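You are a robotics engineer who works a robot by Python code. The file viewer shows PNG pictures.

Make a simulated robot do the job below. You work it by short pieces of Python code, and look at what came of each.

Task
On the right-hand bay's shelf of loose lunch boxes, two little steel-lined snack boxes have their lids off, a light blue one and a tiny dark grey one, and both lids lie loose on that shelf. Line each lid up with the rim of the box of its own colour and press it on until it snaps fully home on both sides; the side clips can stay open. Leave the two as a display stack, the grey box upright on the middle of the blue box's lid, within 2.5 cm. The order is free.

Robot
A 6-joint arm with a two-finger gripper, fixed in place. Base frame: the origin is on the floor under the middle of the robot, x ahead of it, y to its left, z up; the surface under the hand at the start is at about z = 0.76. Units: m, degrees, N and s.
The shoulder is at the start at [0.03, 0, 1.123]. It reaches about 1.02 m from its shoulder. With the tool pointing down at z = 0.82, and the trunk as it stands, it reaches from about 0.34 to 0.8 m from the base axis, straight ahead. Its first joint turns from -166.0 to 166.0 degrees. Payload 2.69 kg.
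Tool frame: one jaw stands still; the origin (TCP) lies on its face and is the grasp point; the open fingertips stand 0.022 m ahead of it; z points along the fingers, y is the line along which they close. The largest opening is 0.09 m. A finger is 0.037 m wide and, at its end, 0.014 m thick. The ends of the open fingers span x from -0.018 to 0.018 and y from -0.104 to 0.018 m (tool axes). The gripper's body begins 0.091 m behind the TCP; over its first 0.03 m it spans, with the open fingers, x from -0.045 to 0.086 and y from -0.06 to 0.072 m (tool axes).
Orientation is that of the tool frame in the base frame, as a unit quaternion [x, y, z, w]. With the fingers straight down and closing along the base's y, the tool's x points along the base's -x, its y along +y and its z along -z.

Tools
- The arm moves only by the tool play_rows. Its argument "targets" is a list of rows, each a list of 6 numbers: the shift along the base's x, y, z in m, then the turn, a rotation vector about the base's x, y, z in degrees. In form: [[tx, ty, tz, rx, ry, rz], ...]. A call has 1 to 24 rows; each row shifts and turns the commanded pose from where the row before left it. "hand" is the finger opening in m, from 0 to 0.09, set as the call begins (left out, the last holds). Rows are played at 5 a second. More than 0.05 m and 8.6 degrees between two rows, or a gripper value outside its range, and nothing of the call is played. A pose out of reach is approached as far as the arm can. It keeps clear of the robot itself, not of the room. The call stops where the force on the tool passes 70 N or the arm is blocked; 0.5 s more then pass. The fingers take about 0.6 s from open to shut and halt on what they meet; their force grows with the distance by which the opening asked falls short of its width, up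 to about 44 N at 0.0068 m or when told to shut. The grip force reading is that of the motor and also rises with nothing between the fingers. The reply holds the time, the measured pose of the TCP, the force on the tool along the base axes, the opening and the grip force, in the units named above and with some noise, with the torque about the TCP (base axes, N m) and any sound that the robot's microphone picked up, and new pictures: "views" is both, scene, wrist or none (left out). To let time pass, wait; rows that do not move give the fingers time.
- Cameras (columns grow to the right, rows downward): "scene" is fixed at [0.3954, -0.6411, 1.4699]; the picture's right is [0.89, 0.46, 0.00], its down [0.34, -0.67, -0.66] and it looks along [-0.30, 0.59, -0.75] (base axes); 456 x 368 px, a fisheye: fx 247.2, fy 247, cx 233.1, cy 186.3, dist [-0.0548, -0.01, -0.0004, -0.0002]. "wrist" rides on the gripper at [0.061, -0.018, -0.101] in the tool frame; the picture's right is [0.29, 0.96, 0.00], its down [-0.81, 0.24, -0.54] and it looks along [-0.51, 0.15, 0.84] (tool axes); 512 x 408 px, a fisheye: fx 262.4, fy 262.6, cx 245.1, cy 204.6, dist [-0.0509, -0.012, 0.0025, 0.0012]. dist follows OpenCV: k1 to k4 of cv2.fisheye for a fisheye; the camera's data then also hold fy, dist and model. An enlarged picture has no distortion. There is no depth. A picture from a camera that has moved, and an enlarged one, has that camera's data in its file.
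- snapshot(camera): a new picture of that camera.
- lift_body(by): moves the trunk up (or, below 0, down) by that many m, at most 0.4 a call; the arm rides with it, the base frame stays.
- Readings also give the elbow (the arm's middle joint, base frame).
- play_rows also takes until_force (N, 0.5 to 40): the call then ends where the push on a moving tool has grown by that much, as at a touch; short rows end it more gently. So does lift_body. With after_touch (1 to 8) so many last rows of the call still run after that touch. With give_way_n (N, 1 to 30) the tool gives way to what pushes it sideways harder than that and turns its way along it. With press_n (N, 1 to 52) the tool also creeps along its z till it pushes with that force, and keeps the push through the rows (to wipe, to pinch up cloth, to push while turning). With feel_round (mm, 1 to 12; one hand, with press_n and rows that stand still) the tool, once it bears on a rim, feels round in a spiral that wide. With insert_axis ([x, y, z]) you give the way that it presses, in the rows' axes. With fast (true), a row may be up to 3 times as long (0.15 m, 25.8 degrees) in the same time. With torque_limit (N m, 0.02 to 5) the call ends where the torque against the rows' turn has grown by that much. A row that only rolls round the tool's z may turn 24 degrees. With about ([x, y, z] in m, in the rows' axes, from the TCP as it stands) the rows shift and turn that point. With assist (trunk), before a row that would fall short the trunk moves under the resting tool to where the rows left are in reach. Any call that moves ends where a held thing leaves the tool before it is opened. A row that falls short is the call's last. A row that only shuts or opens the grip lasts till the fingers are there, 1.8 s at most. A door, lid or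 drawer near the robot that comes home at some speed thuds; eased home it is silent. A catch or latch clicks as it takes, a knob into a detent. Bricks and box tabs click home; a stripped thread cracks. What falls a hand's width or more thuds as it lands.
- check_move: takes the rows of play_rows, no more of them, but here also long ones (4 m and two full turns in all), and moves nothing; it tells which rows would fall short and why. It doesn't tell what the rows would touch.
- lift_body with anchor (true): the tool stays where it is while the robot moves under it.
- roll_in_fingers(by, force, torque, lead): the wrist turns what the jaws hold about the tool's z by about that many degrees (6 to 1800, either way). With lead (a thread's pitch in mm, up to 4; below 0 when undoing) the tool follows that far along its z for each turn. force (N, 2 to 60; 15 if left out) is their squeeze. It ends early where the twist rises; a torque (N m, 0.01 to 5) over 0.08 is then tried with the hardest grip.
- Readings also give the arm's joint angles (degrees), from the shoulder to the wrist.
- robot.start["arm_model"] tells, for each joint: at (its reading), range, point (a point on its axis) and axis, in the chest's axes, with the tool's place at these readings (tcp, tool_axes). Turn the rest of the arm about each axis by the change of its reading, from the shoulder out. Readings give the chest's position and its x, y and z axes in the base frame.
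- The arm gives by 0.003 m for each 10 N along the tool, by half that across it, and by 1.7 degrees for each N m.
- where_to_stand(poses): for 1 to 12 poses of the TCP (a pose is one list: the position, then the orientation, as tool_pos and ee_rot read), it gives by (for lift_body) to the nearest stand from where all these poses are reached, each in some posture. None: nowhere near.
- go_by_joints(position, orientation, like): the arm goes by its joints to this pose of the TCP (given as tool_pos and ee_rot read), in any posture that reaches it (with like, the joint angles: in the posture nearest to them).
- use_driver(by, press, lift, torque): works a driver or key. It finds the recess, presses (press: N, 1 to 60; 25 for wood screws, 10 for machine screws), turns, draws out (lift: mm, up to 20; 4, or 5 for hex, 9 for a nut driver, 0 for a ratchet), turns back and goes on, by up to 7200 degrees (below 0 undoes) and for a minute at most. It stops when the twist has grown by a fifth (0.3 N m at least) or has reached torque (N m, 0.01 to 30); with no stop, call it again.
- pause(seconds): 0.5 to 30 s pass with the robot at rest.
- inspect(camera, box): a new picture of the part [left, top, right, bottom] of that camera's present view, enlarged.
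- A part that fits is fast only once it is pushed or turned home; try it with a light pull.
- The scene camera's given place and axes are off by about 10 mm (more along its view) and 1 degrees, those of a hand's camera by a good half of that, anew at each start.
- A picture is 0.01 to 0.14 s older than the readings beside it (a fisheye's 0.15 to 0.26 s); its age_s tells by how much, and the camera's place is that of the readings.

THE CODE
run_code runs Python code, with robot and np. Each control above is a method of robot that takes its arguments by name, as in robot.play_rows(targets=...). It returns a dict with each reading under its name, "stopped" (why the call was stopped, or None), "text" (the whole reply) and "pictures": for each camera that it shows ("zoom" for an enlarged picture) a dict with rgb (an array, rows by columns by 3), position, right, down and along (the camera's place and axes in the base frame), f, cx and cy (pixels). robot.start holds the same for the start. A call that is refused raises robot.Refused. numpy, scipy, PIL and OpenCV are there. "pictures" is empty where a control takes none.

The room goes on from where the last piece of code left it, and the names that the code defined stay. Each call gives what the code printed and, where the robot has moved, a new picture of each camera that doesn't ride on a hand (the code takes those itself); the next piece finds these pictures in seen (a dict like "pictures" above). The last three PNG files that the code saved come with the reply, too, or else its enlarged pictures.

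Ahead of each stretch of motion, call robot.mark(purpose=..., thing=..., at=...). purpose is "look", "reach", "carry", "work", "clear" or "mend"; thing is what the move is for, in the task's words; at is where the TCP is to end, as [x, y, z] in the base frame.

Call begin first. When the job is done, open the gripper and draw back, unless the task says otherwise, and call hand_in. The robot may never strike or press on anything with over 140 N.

Request:
begin()

```text
The code runs in /workdir/runs/start0.
clock: 0.0
tool_pos: [0.5821, 0.1218, 1.0639]
ee_rot: [0.0, 1.0, 0.0, -0.001]
contact_force: [0.3, 0.2, 0.7]
wrist_torque: [0.0, -0.02, -0.03]
width: 0.0902
gripper_force: 0.0
joint angles: [-12.5, 27.3, 0.0, 94.1, 0.0, 58.5, 12.5]
elbow: [0.2443, 0.0443, 1.4656]
trunk travel left (down, up): [-0.191, 0.349]
chest position: [0.0041, 0.0009, 1.1228]
chest axes: [[1.0, 0.0, -0.0031], [0.0, 1.0, -0.0006], [0.0031, 0.0006, 1.0]]
at 0 s; pictures: scene
```

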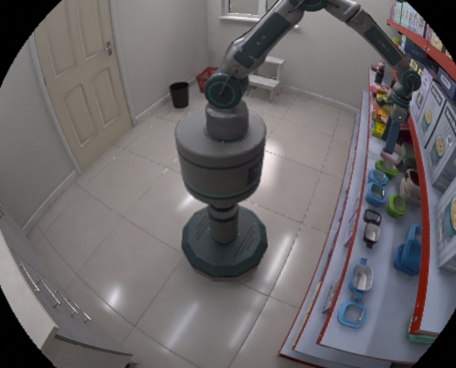

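```python
print(robot.start.keys())
print(robot.start['text'])
print(robot.start['arm_model'])
from PIL import Image
def save(p,name,scale=1):
    im=Image.fromarray(np.asarray(p['rgb']).astype(np.uint8))
    if scale!=1: im=im.resize((int(im.width*scale),int(im.height*scale)),Image.LANCZOS)
    im.save(name)
def info(p): print({k:(v if k!='rgb' else np.shape(v)) for k,v in p.items()})
r=robot.snapshot(camera='wrist'); w0=r['pictures']['wrist']; info(w0); save(w0,'w0.png',2)
r=robot.snapshot(camera='scene'); s0=r['pictures']['scene']; info(s0); save(s0,'s0.png',2.5)
r=robot.inspect(camera='scene',box=[310,190,440,340]); z0=r['pictures']['zoom']; info(z0); save(z0,'z0.png',1.5)
```

```text
dict_keys(['stopped', 'text', 'clock', 'tool_pos', 'ee_rot', 'contact_force', 'wrist_torque', 'width', 'gripper_force', 'joint angles', 'elbow', 'trunk travel left (down, up)', 'chest position', 'chest axes', 'pictures', 'arm_model'])
clock: 0.0
tool_pos: [0.5821, 0.1218, 1.0639]
ee_rot: [0.0, 1.0, 0.0, -0.001]
contact_force: [0.3, 0.2, 0.7]
wrist_torque: [0.0, -0.02, -0.03]
width: 0.0902
gripper_force: 0.0
joint angles: [-12.5, 27.3, 0.0, 94.1, 0.0, 58.5, 12.5]
elbow: [0.2443, 0.0443, 1.4656]
trunk travel left (down, up): [-0.191, 0.349]
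chest position: [0.0041, 0.0009, 1.1228]
chest axes: [[1.0, 0.0, -0.0031], [0.0, 1.0, -0.0006], [0.0031, 0.0006, 1.0]]
{'at': [-12.51, 27.29, 0.0, 94.11, -0.04, 58.49, 12.53], 'range': [[-164.0, 164.0], [-84.0, 118.0], [0.0, 0.0], [2.0, 147.0], [-164.0, 164.0], [-115.0, 115.0], [-172.0, 172.0]], 'point': [[0.0271, -0.0005, -0.1724], [0.0266, -0.0006, 0.0008], [0.0807, 0.0114, 0.1091], [0.2414, 0.047, 0.3438], [0.3614, 0.0737, 0.3155], [0.5739, 0.1208, 0.1835], [0.5743, 0.1208, 0.1135]], 'axis': [[0.0031, 0.0006, -1.0], [-0.2166, 0.9763, -0.0001], [0.0, 0.0, 0.0], [-0.2166, 0.9763, -0.0001], [0.8349, 0.1851, -0.5184], [-0.2169, 0.9762, -0.0007], [0.0051, 0.0004, -1.0]], 'slides': [False, False, False, False, False, False, False], 'tcp': [0.5751, 0.1209, -0.0545], 'tool_axes': [[-1.0, 0.0, -0.0051], [0.0, 1.0, 0.0004], [0.0051, 0.0004, -1.0]]}
{'position': array([0.5185, 0.1027, 1.164 ]), 'right': array([-2.886e-01,  9.575e-01,  5.000e-04]), 'down': array([0.8087, 0.2435, 0.5354]), 'along': array([ 0.5125,  0.1549, -0.8446]), 'f': 262.4, 'cx': 245.1, 'cy': 204.6, 'fy': 262.6, 'dist': array([-0.0509, -0.012 ,  0.0025,  0.0012]), 'model': 'fisheye', 'age_s': 0.224, 'rgb': (408, 512, 3)}
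{'position': array([ 0.3954, -0.6411,  1.4699]), 'right': array([0.8881, 0.4596, 0.    ]), 'down': array([ 0.3444, -0.6655, -0.6622]), 'along': array([-0.3043,  0.5881, -0.7494]), 'f': 247.2, 'cx': 233.1, 'cy': 186.3, 'fy': 247.0, 'dist': array([-0.0548, -0.01  , -0.0004, -0.0002]), 'model': 'fisheye', 'age_s': 0.246, 'rgb': (368, 456, 3)}
{'position': array([ 0.3954, -0.6411,  1.4699]), 'right': array([0.8881, 0.4596, 0.    ]), 'down': array([ 0.3444, -0.6655, -0.6622]), 'along': array([-0.3043,  0.5881, -0.7494]), 'f': 214.2, 'cx': -3.5, 'cy': -3.5, 'age_s': 0.246, 'rgb': (456, 456, 3)}
at 0 s; pictures: w0.png, s0.png, z0.png
```

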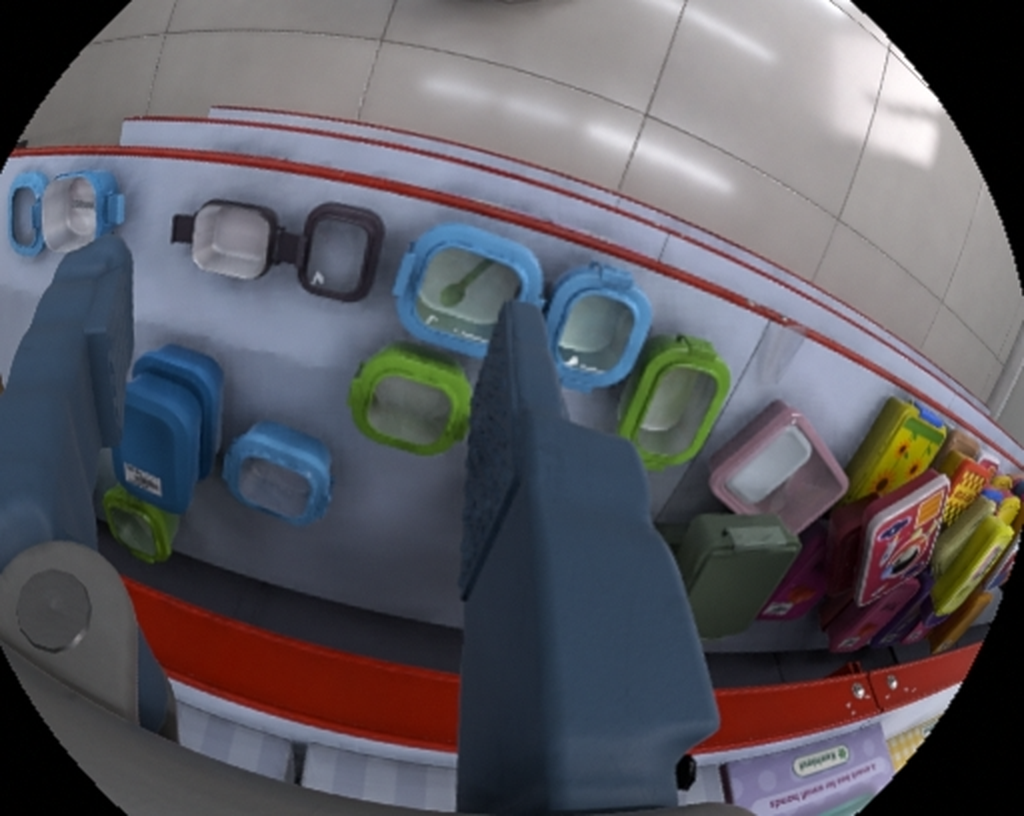

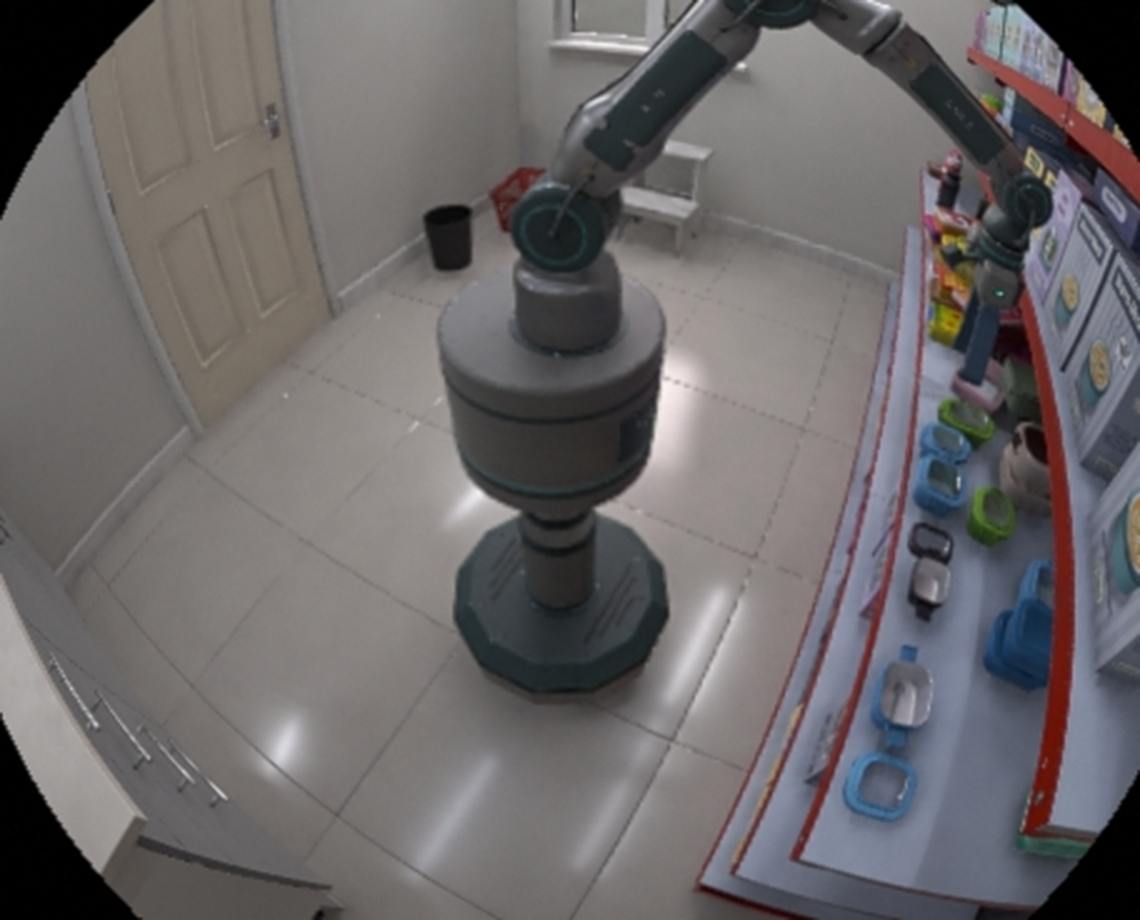

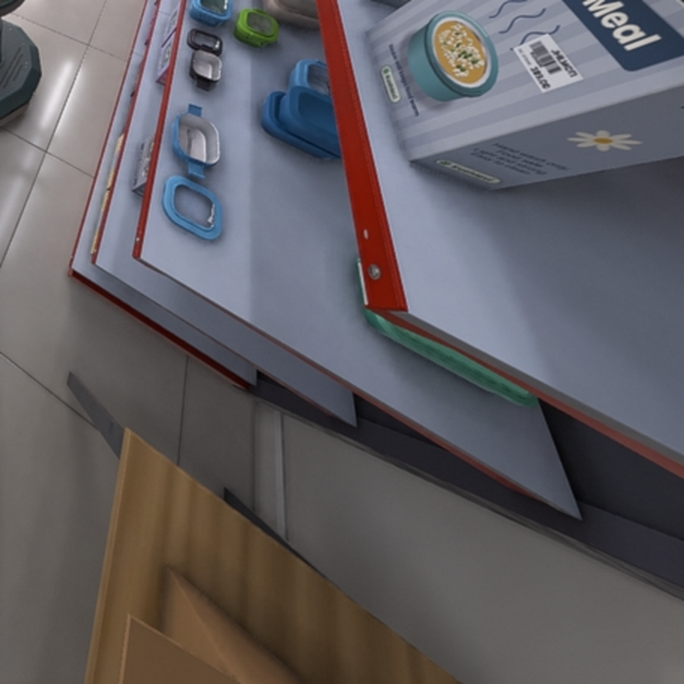

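```python
import cv2
from scipy.spatial.transform import Rotation as Rot
def Rm(p): return np.stack([p['right'],p['down'],p['along']],1).astype(float)
def ray(p,u,v):
    fx=p['f']; fy=p.get('fy',fx)
    if p.get('model')=='fisheye':
        K=np.array([[fx,0,p['cx']],[0,fy,p['cy']],[0,0,1.]])
        xy=cv2.fisheye.undistortPoints(np.array([[[u,v]]],float),K,np.array(p['dist'],float))[0,0]
    else: xy=[(u-p['cx'])/fx,(v-p['cy'])/fy]
    d=Rm(p)@np.array([xy[0],xy[1],1.]); return d/np.linalg.norm(d)
def onz(p,u,v,z):
    d=ray(p,u,v); o=np.array(p['position'],float); return o+d*(z-o[2])/d[2]
def proj(p,X):
    X=np.atleast_2d(np.array(X,float)); c=(X-np.array(p['position']))@Rm(p)
    fx=p['f']; fy=p.get('fy',fx)
    if p.get('model')=='fisheye':
        r=np.hypot(c[:,0],c[:,1]); th=np.arctan2(r,c[:,2]); k=p['dist']
        td=th*(1+k[0]*th**2+k[1]*th**4+k[2]*th**6+k[3]*th**8)
        return np.stack([fx*td*c[:,0]/r+p['cx'],fy*td*c[:,1]/r+p['cy']],1)
    return np.stack([fx*c[:,0]/c[:,2]+p['cx'],fy*c[:,1]/c[:,2]+p['cy']],1)
def tri(*obs):
    A=np.zeros((3,3));b=np.zeros(3)
    for p,u,v in obs:
        d=ray(p,u,v);M=np.eye(3)-np.outer(d,d);A+=M;b+=M@np.array(p['position'])
    X=np.linalg.solve(A,b)
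    e=[np.linalg.norm(np.cross(X-np.array(p['position']),ray(p,u,v))) for p,u,v in obs]
    return X,e
def zoom(cam,box,name=None,scale=2):
    p=robot.inspect(camera=cam,box=[int(round(b)) for b in box])['pictures']['zoom']
    if name: save(p,name,scale)
    return p
np.set_printoptions(precision=4,suppress=True)
zsb=zoom('scene',[325,252,395,332],'zsb.png'); info(zsb)
zsg=zoom('scene',[348,202,398,252],'zsg.png'); info(zsg)
zwg=zoom('wrist',[80,80,200,170],'zwg.png'); info(zwg)
```

```text
{'position': array([ 0.3954, -0.6411,  1.4699]), 'right': array([0.8881, 0.4596, 0.    ]), 'down': array([ 0.3444, -0.6655, -0.6622]), 'along': array([-0.3043,  0.5881, -0.7494]), 'f': 743.0, 'cx': -295.8, 'cy': -216.0, 'age_s': 0.246, 'rgb': (456, 456, 3)}
{'position': array([ 0.3954, -0.6411,  1.4699]), 'right': array([0.8881, 0.4596, 0.    ]), 'down': array([ 0.3444, -0.6655, -0.6622]), 'along': array([-0.3043,  0.5881, -0.7494]), 'f': 1327.7, 'cx': -677.1, 'cy': -44.3, 'age_s': 0.246, 'rgb': (456, 456, 3)}
{'position': array([0.5185, 0.1027, 1.164 ]), 'right': array([-0.2886,  0.9575,  0.0005]), 'down': array([0.8087, 0.2435, 0.5354]), 'along': array([ 0.5125,  0.1549, -0.8446]), 'f': 753.0, 'cx': 643.7, 'cy': 549.2, 'age_s': 0.224, 'rgb': (512, 512, 3)}
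at 0 s; pictures: zsb.png, zsg.png, zwg.png
```

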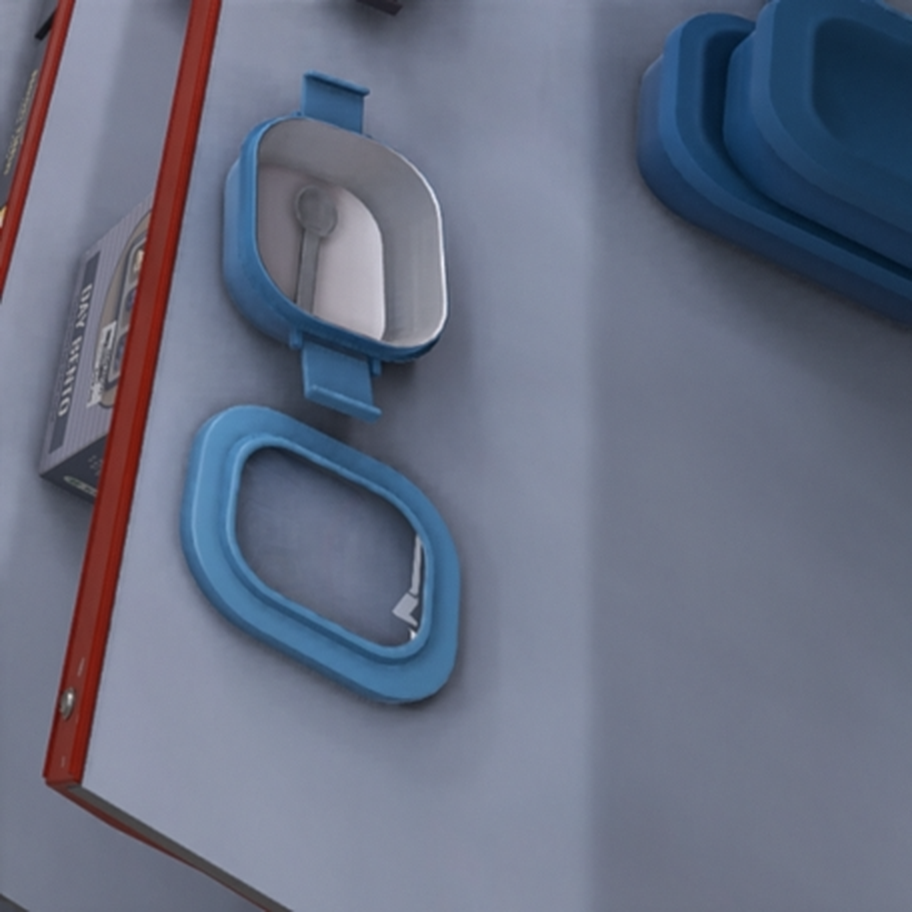

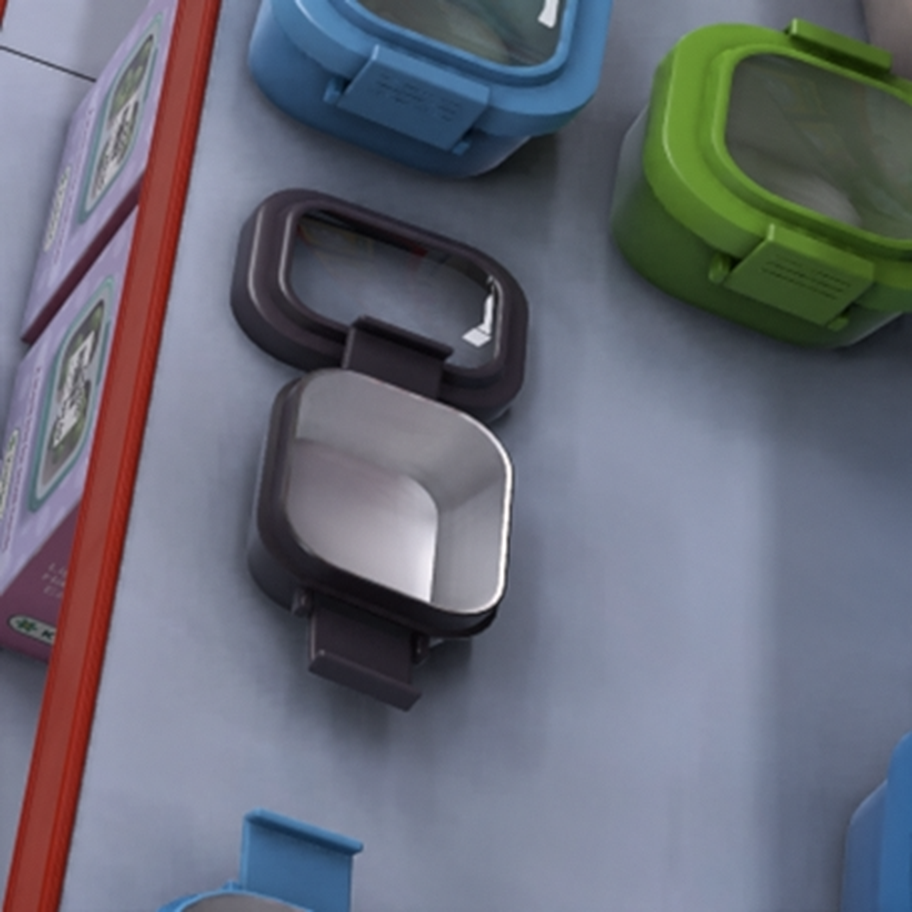

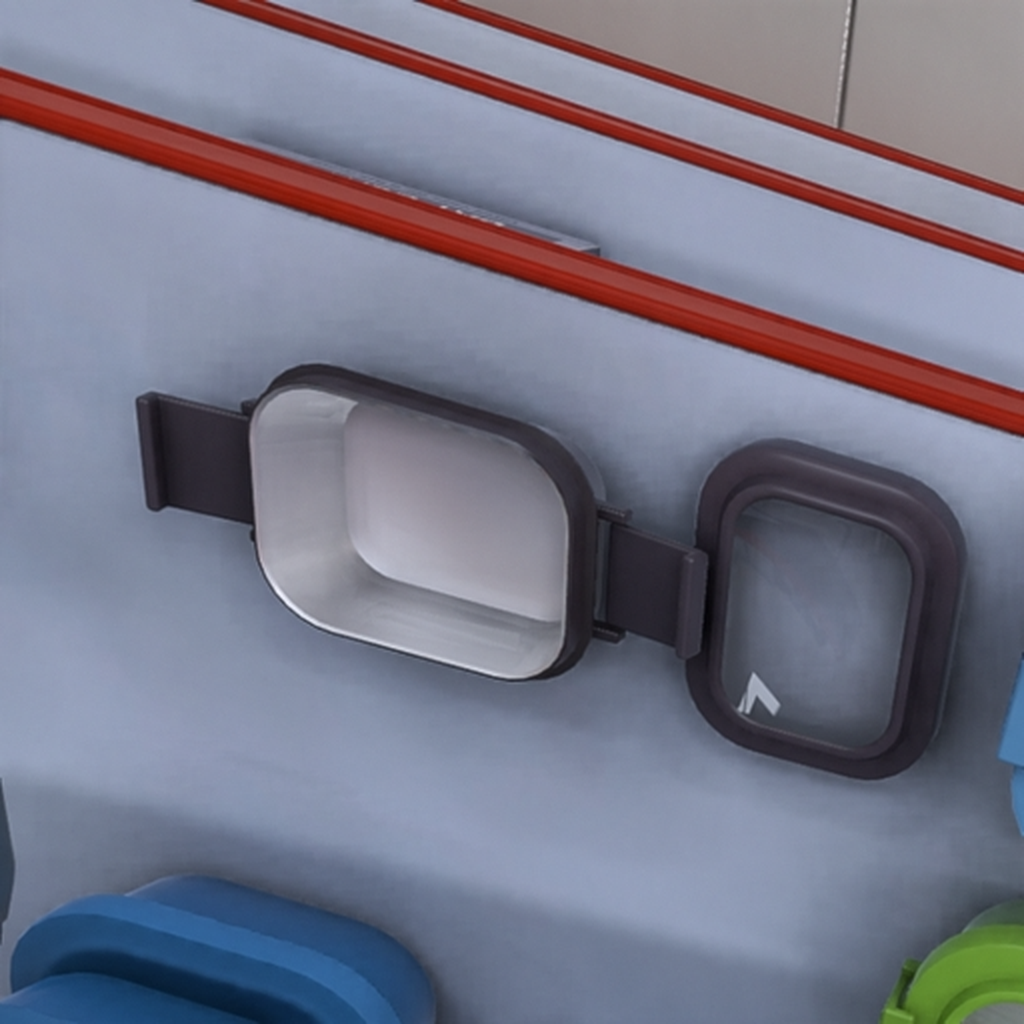

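```python
zwb=zoom('wrist',[0,75,70,140],'zwb.png'); info(zwb)
# grey clip corners: scene zoom (x2) and wrist zoom (x2)
def h(u,v): return ((u+.5)/2-.5,(v+.5)/2-.5)
for a,b in [((309,668),(138,397)),((408,709),(148,508)),((362,316),(708,553)),((453,350),(700,652)),((482,335),(757,690))]:
    print(tri((zsg,*h(*a)),(zwg,*h(*b))))
def ortho(p,z,xr,yr,res=0.0004):
    # image: rows = x descending (far at the top), cols = y descending (robot view)
    xs=np.arange(xr[1],xr[0],-res); ys=np.arange(yr[1],yr[0],-res)
    X,Y=np.meshgrid(xs,ys,indexing='ij')
    uv=proj(p,np.stack([X.ravel(),Y.ravel(),np.full(X.size,z)],1)).astype(np.float32)
    im=cv2.remap(np.asarray(p['rgb']).astype(np.uint8),uv[:,0].reshape(X.shape),uv[:,1].reshape(X.shape),cv2.INTER_CUBIC)
    return im
def grid(im,xr,yr,res,step=0.02):
    im=im.copy()
    for x in np.arange(np.ceil(xr[0]/step)*step,xr[1],step):
        r=int(round((xr[1]-x)/res)); cv2.line(im,(0,r),(14,r),(255,255,0),1); cv2.putText(im,'%.2f'%x,(15,r+4),0,0.4,(255,255,0),1)
        for y in np.arange(np.ceil(yr[0]/step)*step,yr[1],step):
            c=int(round((yr[1]-y)/res)); cv2.circle(im,(c,r),1,(255,255,0),-1)
    for y in np.arange(np.ceil(yr[0]/step)*step,yr[1],step):
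        c=int(round((yr[1]-y)/res)); cv2.line(im,(c,0),(c,10),(255,255,0),1); cv2.putText(im,'%.2f'%y,(c-18,22),0,0.4,(255,255,0),1)
    return im
xr=(0.42,0.85);yr=(-0.55,0.25)
a=grid(ortho(s0,0.77,xr,yr,0.0007),xr,yr,0.0007,0.05);b=grid(ortho(w0,0.77,xr,yr,0.0007),xr,yr,0.0007,0.05)
Image.fromarray(np.vstack([a,b])).save('o.png')
```

```text
{'position': array([0.5185, 0.1027, 1.164 ]), 'right': array([-0.2886,  0.9575,  0.0005]), 'down': array([0.8087, 0.2435, 0.5354]), 'along': array([ 0.5125,  0.1549, -0.8446]), 'f': 279.3, 'cx': 598.9, 'cy': 598.9, 'age_s': 0.224, 'rgb': (512, 512, 3)}
(array([ 0.6472, -0.1388,  0.7823]), [np.float64(0.00436362725788882), np.float64(0.0043636272578888345)])
(array([ 0.6727, -0.1392,  0.782 ]), [np.float64(0.004099711415654813), np.float64(0.0040997114156545115)])
(array([ 0.6477, -0.0092,  0.7826]), [np.float64(0.007480850557986215), np.float64(0.00748085055798606)])
(array([ 0.6733, -0.0092,  0.7815]), [np.float64(0.007496097591795309), np.float64(0.007496097591795225)])
(array([0.6818, 0.0045, 0.7769]), [np.float64(0.00836529496512305), np.float64(0.008365294965123032)])
at 0 s; pictures: zwb.png, o.png
```

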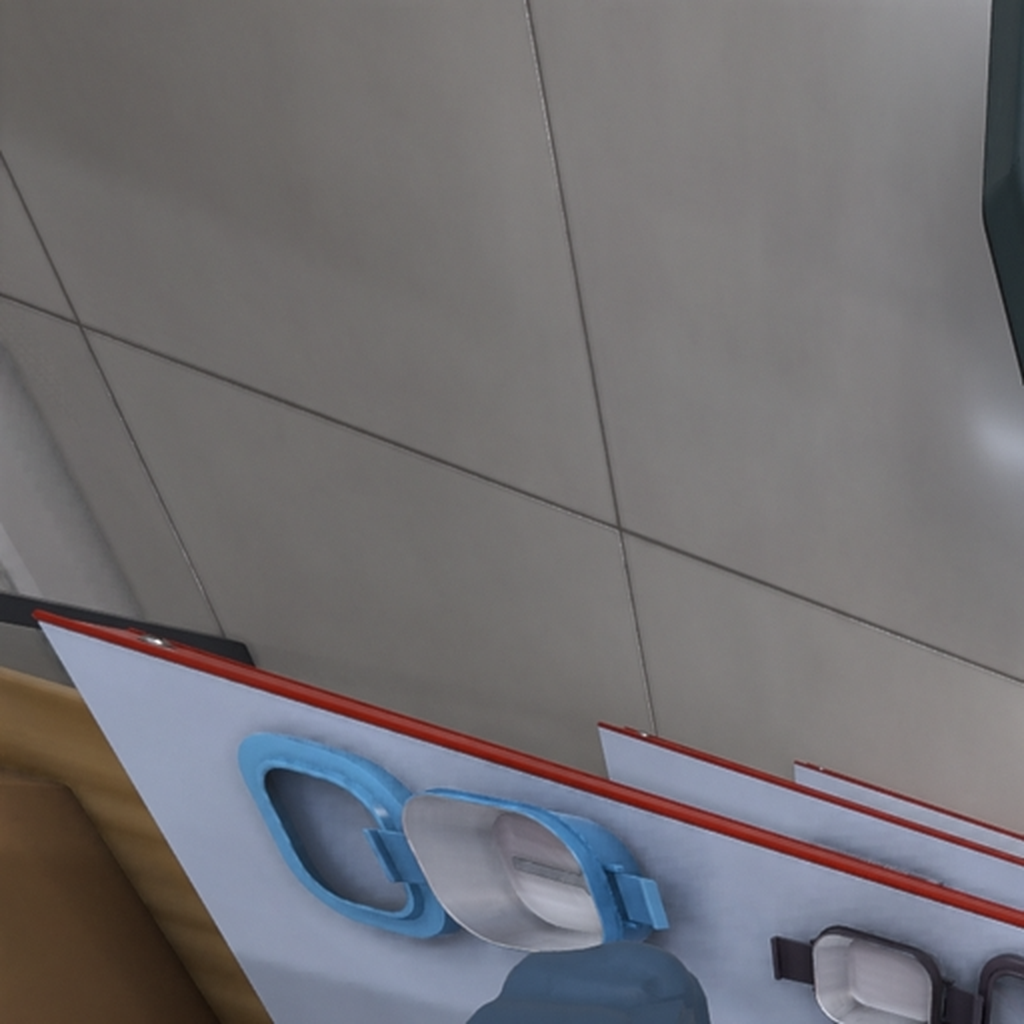

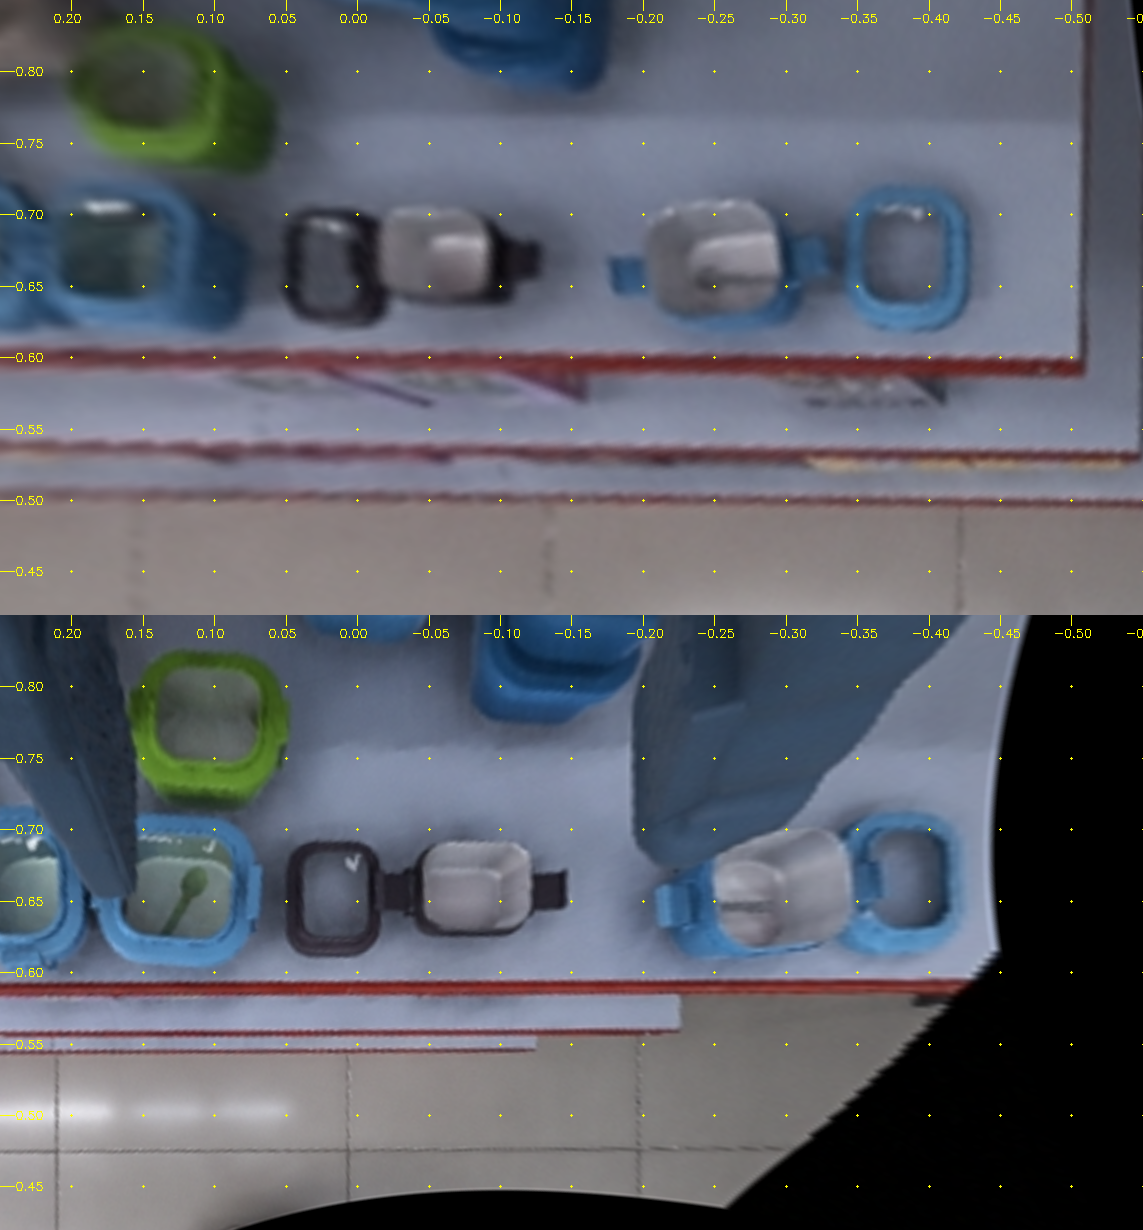

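```python
zg=zoom('scene',[365,85,425,165],'zg.png'); info(zg)
zg2=zoom('scene',[378,118,410,160],'zg2.png'); info(zg2)
zw=zoom('wrist',[20,100,360,400],'zw.png'); info(zw)
print(proj(zg,[[0.5821,0.1218,1.0639],[0.5821,0.1218,1.0419],[0.5821,0.0318,1.0419]])*2)
print(proj(w0,[[0.5821,0.1218,1.0639],[0.5821,0.1218,1.0419],[0.5821,0.0318,1.0419]])*2)
```

```text
{'position': array([ 0.3954, -0.6411,  1.4699]), 'right': array([0.8881, 0.4596, 0.    ]), 'down': array([ 0.3444, -0.6655, -0.6622]), 'along': array([-0.3043,  0.5881, -0.7494]), 'f': 788.1, 'cx': -477.3, 'cy': 512.8, 'age_s': 0.246, 'rgb': (456, 456, 3)}
{'position': array([ 0.3954, -0.6411,  1.4699]), 'right': array([0.8881, 0.4596, 0.    ]), 'down': array([ 0.3444, -0.6655, -0.6622]), 'along': array([-0.3043,  0.5881, -0.7494]), 'f': 1680.1, 'cx': -1153.3, 'cy': 643.4, 'age_s': 0.246, 'rgb': (456, 456, 3)}
{'position': array([0.5185, 0.1027, 1.164 ]), 'right': array([-0.2886,  0.9575,  0.0005]), 'down': array([0.8087, 0.2435, 0.5354]), 'along': array([ 0.5125,  0.1549, -0.8446]), 'f': 182.2, 'cx': 390.6, 'cy': 121.0, 'age_s': 0.224, 'rgb': (512, 512, 3)}
[[214.7754 630.3476]
 [187.7203 671.7166]
 [180.5408 786.4355]]
[[489.6899 420.09  ]
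 [489.7174 374.0847]
 [184.1156 298.4494]]
at 0 s; pictures: zg.png, zg2.png, zw.png
```

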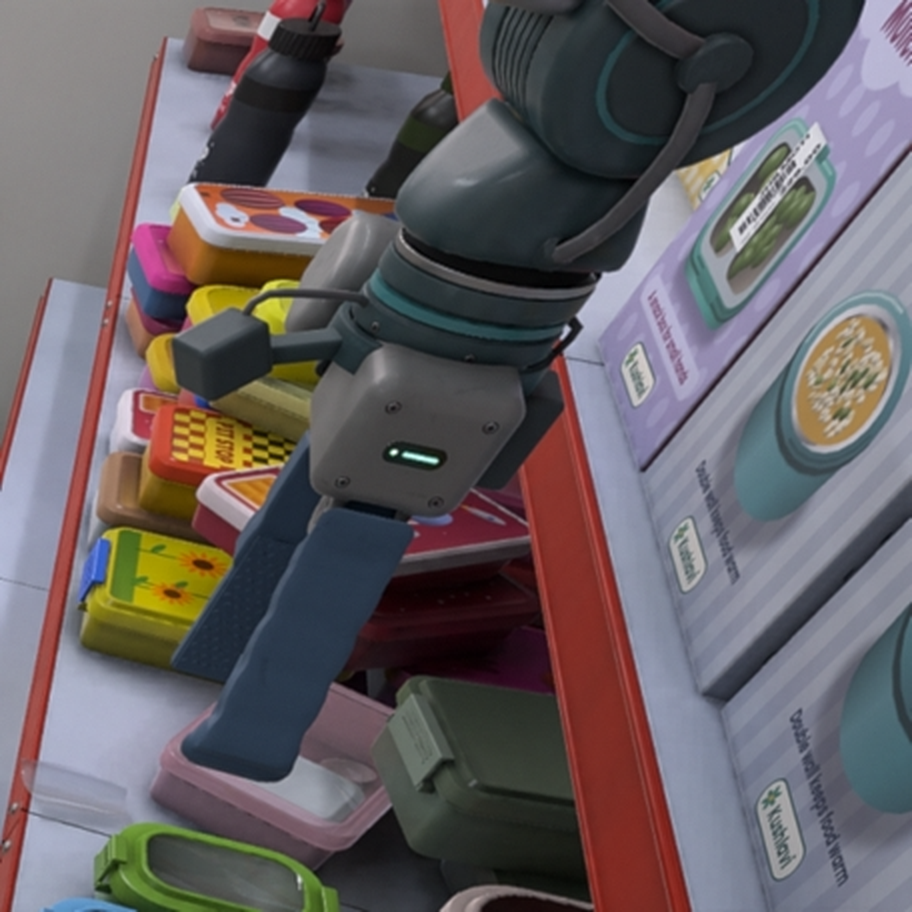

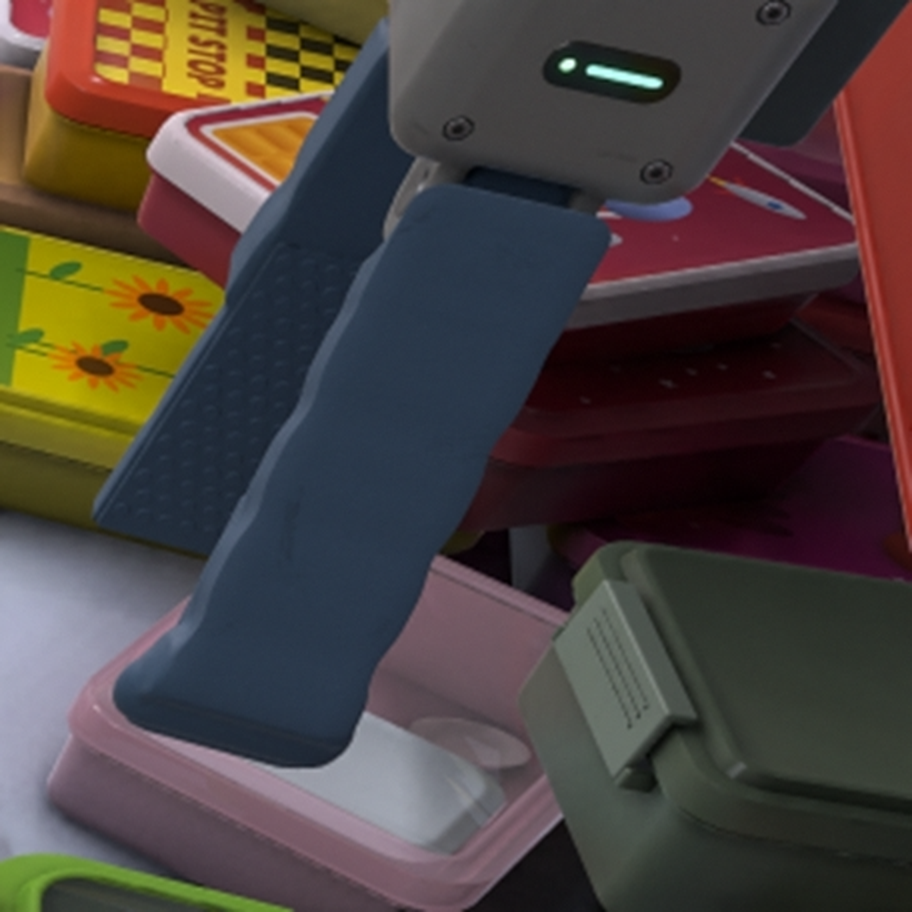

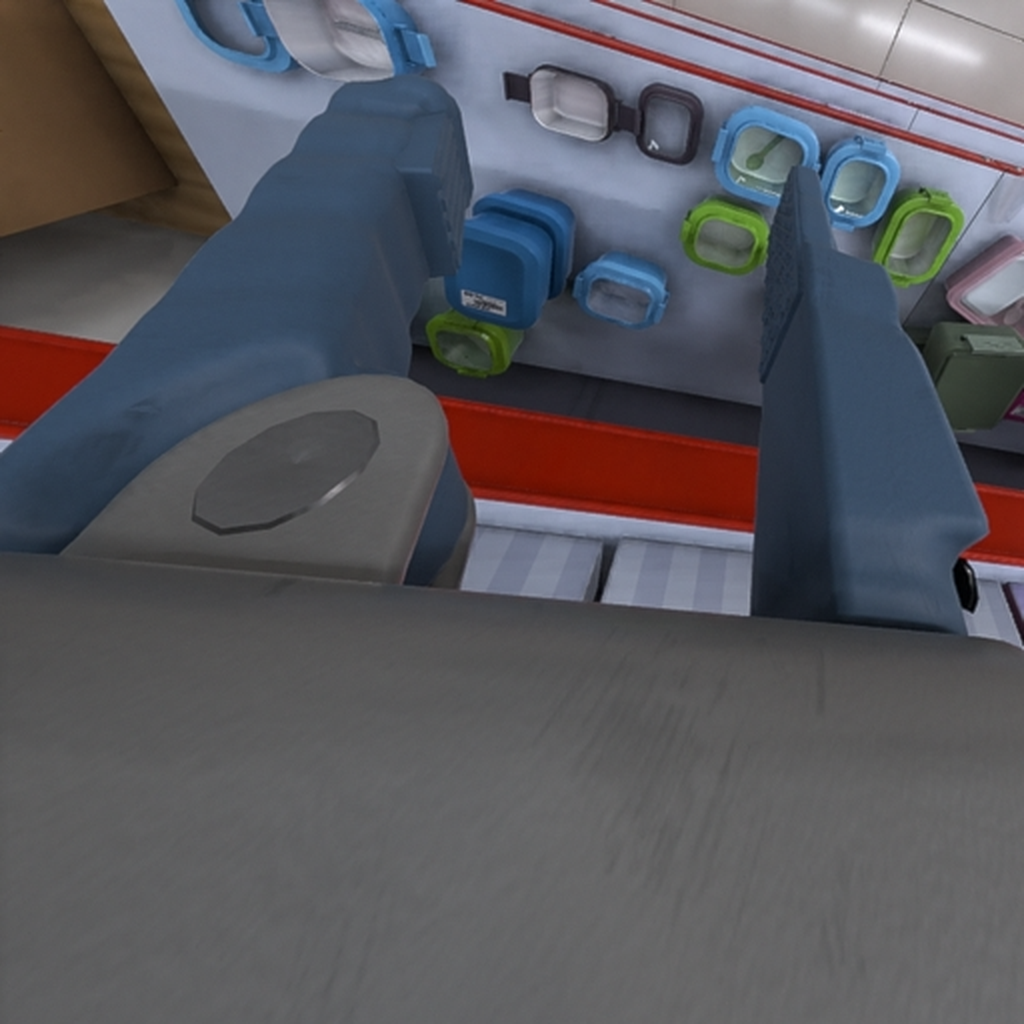

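```python
st=robot.start
def pose(r): return np.array(r['tool_pos'],float),Rot.from_quat(r['ee_rot'])
P0,R0=pose(st)
def planeimg(p,o,a,b,ar,br,res):
    # cols along a, rows along b
    A,B=np.meshgrid(np.arange(ar[0],ar[1],res),np.arange(br[0],br[1],res))
    X=o+A.reshape(-1,1)*a+B.reshape(-1,1)*b
    uv=proj(p,X).astype(np.float32)
    return cv2.remap(np.asarray(p['rgb']).astype(np.uint8),uv[:,0].reshape(A.shape),uv[:,1].reshape(A.shape),cv2.INTER_CUBIC)
def grid2(im,ar,br,res,step=0.01):
    im=im.copy()
    for a in np.arange(np.ceil(ar[0]/step)*step,ar[1],step):
        c=int(round((a-ar[0])/res)); cv2.putText(im,'%d'%round(a*1000),(c-12,12),0,0.4,(255,255,0),1)
        for b in np.arange(np.ceil(br[0]/step)*step,br[1],step):
            cv2.circle(im,(c,int(round((b-br[0])/res))),1,(255,255,0),-1)
    for b in np.arange(np.ceil(br[0]/step)*step,br[1],step):
        cv2.putText(im,'%d'%round(b*1000),(0,int(round((b-br[0])/res))+4),0,0.4,(255,255,0),1)
    return im
def toolside(p,P,R,x=0.018,name='t.png'):
    M=R.as_matrix(); ar=(-0.13,0.05);br=(-0.11,0.05)
    im=grid2(planeimg(p,P+M[:,0]*x,M[:,1],M[:,2],ar,br,0.0002),ar,br,0.0002)
    Image.fromarray(im).save(name)
toolside(w0,P0,R0)
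print(R0.inv().apply(w0['position']-P0), R0.inv().apply(Rm(w0).T))
# upper shelf edge: line along y; intersect planes from two cameras
def edge(p,pts):
    ds=[ray(p,*q) for q in pts]; return [d[2]/d[0] for d in ds]
print(edge(w0,[(200/2,700/2),(450/2,752/2),(700/2,752/2)]),edge(w0,[(200/2,612/2),(450/2,670/2),(720/2,688/2)]))
print(edge(s0,[(1073/2.5,600/2.5),(1060/2.5,760/2.5),(1055/2.5,420/2.5)]),edge(s0,[(1055/2.5,600/2.5),(1042/2.5,740/2.5),(1042/2.5,420/2.5)]))
```

```text
[ 0.0638 -0.0191 -0.1   ] [[ 0.2886  0.9575  0.0001]
 [-0.8076  0.2435 -0.537 ]
 [-0.5142  0.1549  0.8436]]
[np.float64(-0.33319658752766207), np.float64(-0.3552501308018934), np.float64(-0.35806529402372517)] [np.float64(-0.5398563426192775), np.float64(-0.558059869807049), np.float64(-0.5517376449629343)]
[np.float64(-1.1887858150226407), np.float64(-1.1927741649975894), np.float64(-1.1995085757033448)] [np.float64(-1.2934617361189156), np.float64(-1.3017327598699744), np.float64(-1.29705600264385)]
at 0 s; pictures: t.png
```

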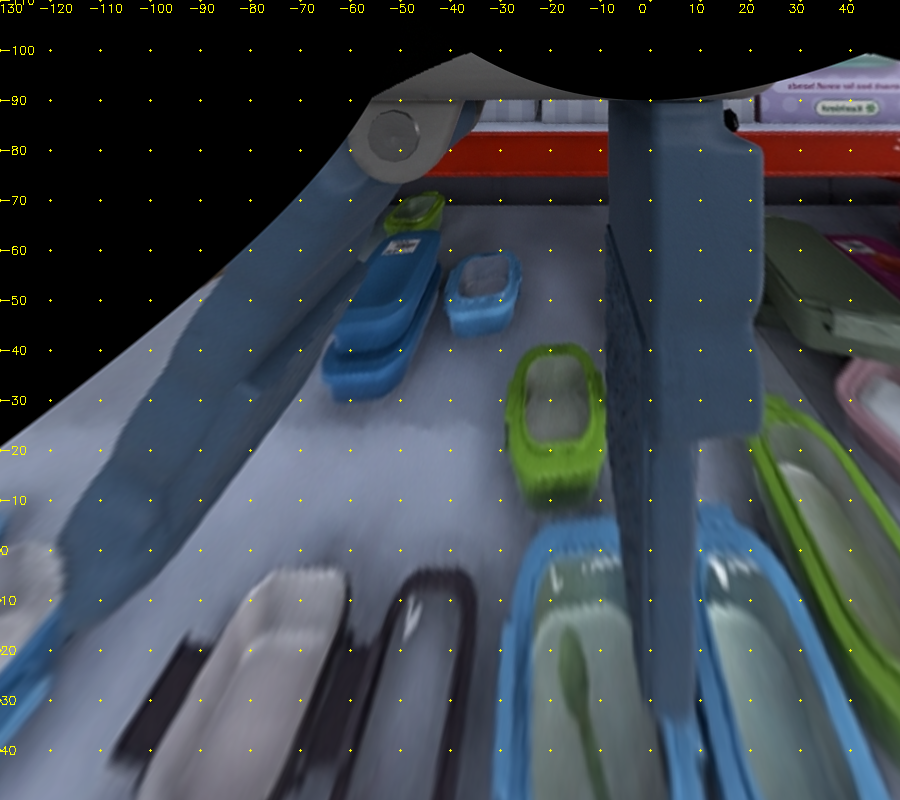

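```python
zf=zoom('wrist',[190,135,330,305],'zf.png'); info(zf)
zm=zoom('wrist',[20,110,85,230],'zm.png'); info(zm)
for a,b in [(-0.355,-1.193),(-0.555,-1.298)]:
    # z=1.164+a(x-.5185)=1.4699+b(x-.3954)
    x=(1.4699-b*.3954-1.164+a*.5185)/(a-b); print(x,1.164+a*(x-.5185))
```

```text
{'position': array([0.5185, 0.1027, 1.164 ]), 'right': array([-0.2886,  0.9575,  0.0005]), 'down': array([0.8087, 0.2435, 0.5354]), 'along': array([ 0.5125,  0.1549, -0.8446]), 'f': 721.4, 'cx': 208.2, 'cy': 205.1, 'age_s': 0.224, 'rgb': (512, 512, 3)}
{'position': array([0.5185, 0.1027, 1.164 ]), 'right': array([-0.2886,  0.9575,  0.0005]), 'down': array([0.8087, 0.2435, 0.5354]), 'along': array([ 0.5125,  0.1549, -0.8446]), 'f': 701.5, 'cx': 999.0, 'cy': 411.3, 'age_s': 0.224, 'rgb': (512, 512, 3)}
0.7082872315035801 1.0966255328162289
0.7151570659488562 1.0548553283983848
at 0 s; pictures: zf.png, zm.png
```

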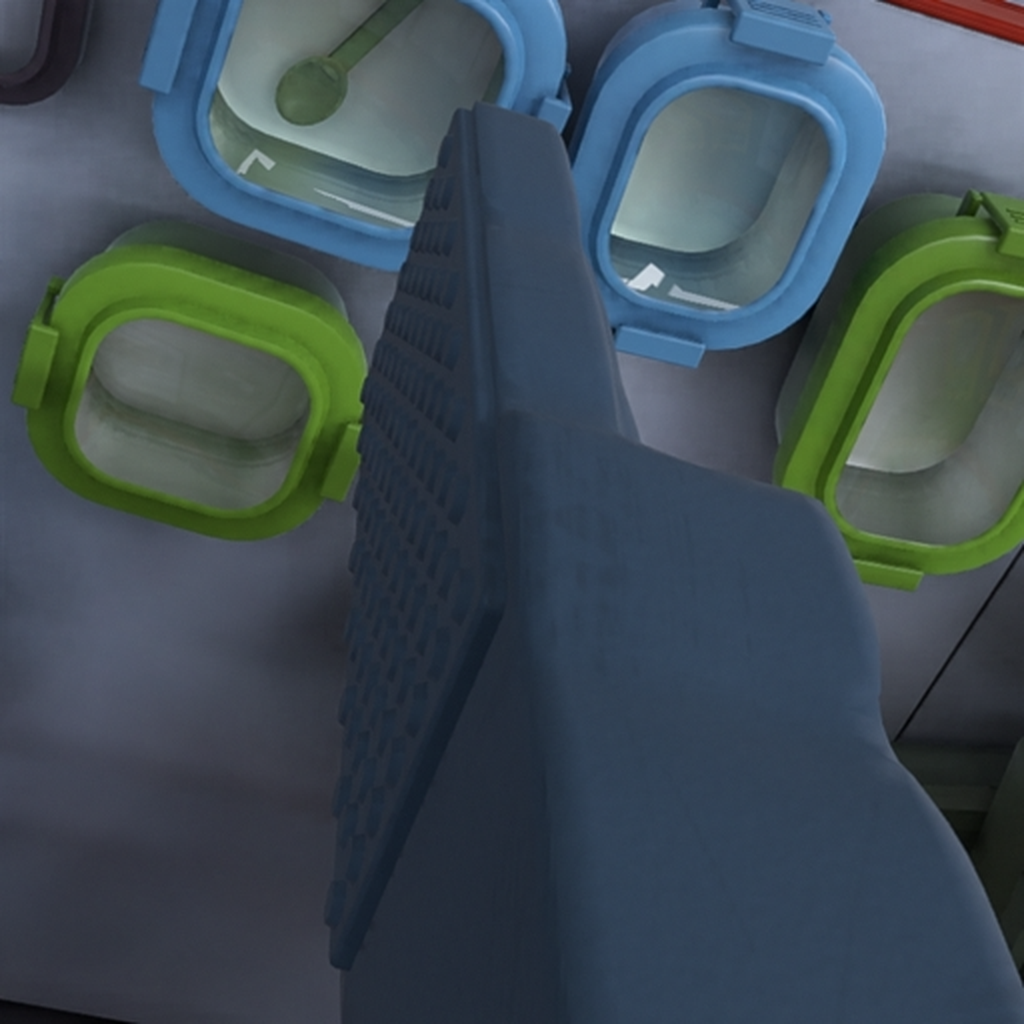

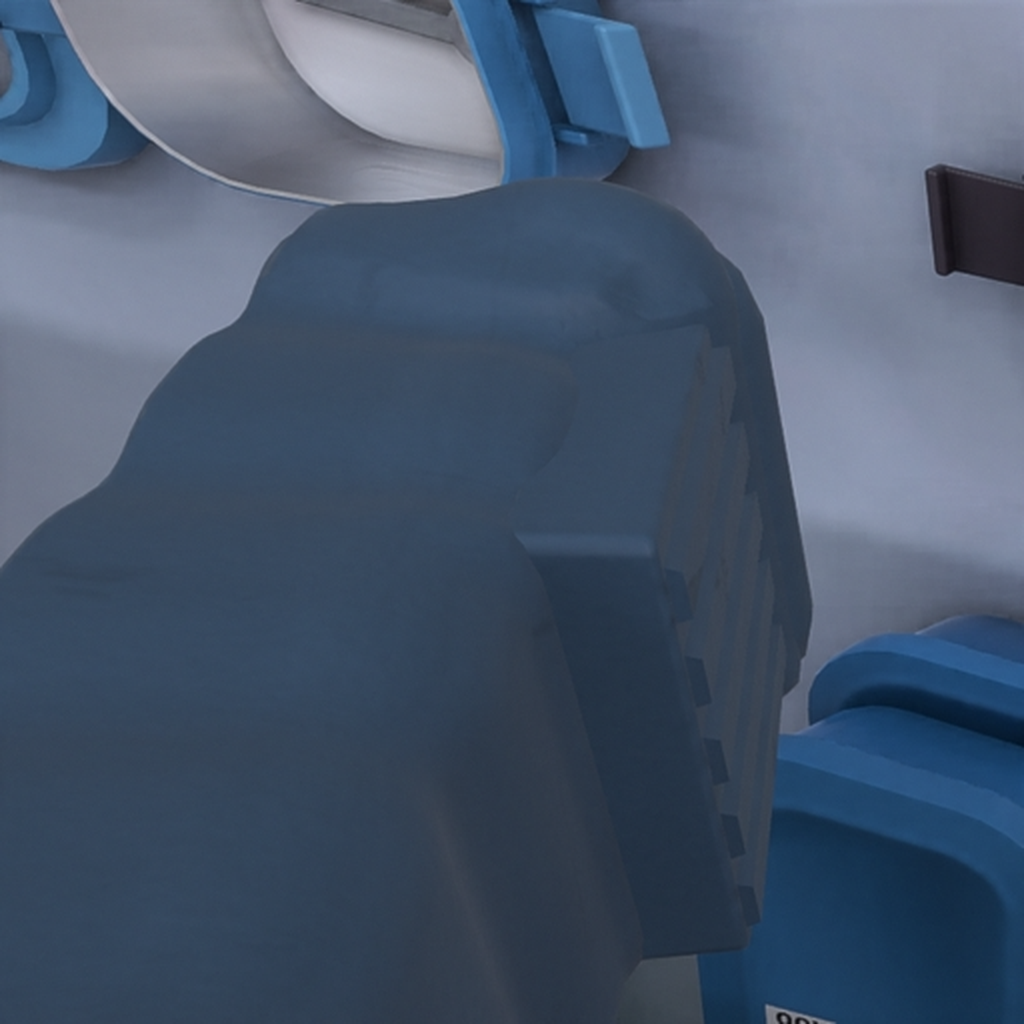

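```python
r=robot.snapshot(camera='wrist'); print(r['text']); info(r['pictures']['wrist'])
zwr=zoom('scene',[370,50,430,125],'zwr.png'); info(zwr)
print(proj(zwr,[[0.581,0.1218,1.302],[0.631,0.1218,1.302],[0.581,0.1218,1.232]])*2)
zsl=zoom('scene',[334,290,372,330],'zsl.png'); info(zsl)
zsb2=zoom('scene',[343,255,383,305],'zsb2.png'); info(zsb2)
```

```text
taken
{'position': array([0.5185, 0.1027, 1.164 ]), 'right': array([-0.2886,  0.9575,  0.0005]), 'down': array([0.8087, 0.2435, 0.5354]), 'along': array([ 0.5125,  0.1549, -0.8446]), 'f': 262.4, 'cx': 245.1, 'cy': 204.6, 'fy': 262.6, 'dist': array([-0.0509, -0.012 ,  0.0025,  0.0012]), 'model': 'fisheye', 'age_s': 0.224, 'rgb': (408, 512, 3)}
{'position': array([ 0.3954, -0.6411,  1.4699]), 'right': array([0.8881, 0.4596, 0.    ]), 'down': array([ 0.3444, -0.6655, -0.6622]), 'along': array([-0.3043,  0.5881, -0.7494]), 'f': 597.3, 'cx': -390.2, 'cy': 608.2, 'age_s': 0.246, 'rgb': (456, 456, 3)}
[[408.3252 449.363 ]
 [549.8003 467.0652]
 [299.0142 616.9659]]
{'position': array([ 0.3954, -0.6411,  1.4699]), 'right': array([0.8881, 0.4596, 0.    ]), 'down': array([ 0.3444, -0.6655, -0.6622]), 'along': array([-0.3043,  0.5881, -0.7494]), 'f': 1405.3, 'cx': -658.3, 'cy': -686.9, 'age_s': 0.246, 'rgb': (456, 456, 3)}
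{'position': array([ 0.3954, -0.6411,  1.4699]), 'right': array([0.8881, 0.4596, 0.    ]), 'down': array([ 0.3444, -0.6655, -0.6622]), 'along': array([-0.3043,  0.5881, -0.7494]), 'f': 1365.4, 'cx': -671.6, 'cy': -428.0, 'age_s': 0.246, 'rgb': (456, 456, 3)}
at 0 s; pictures: zwr.png, zsl.png, zsb2.png
```

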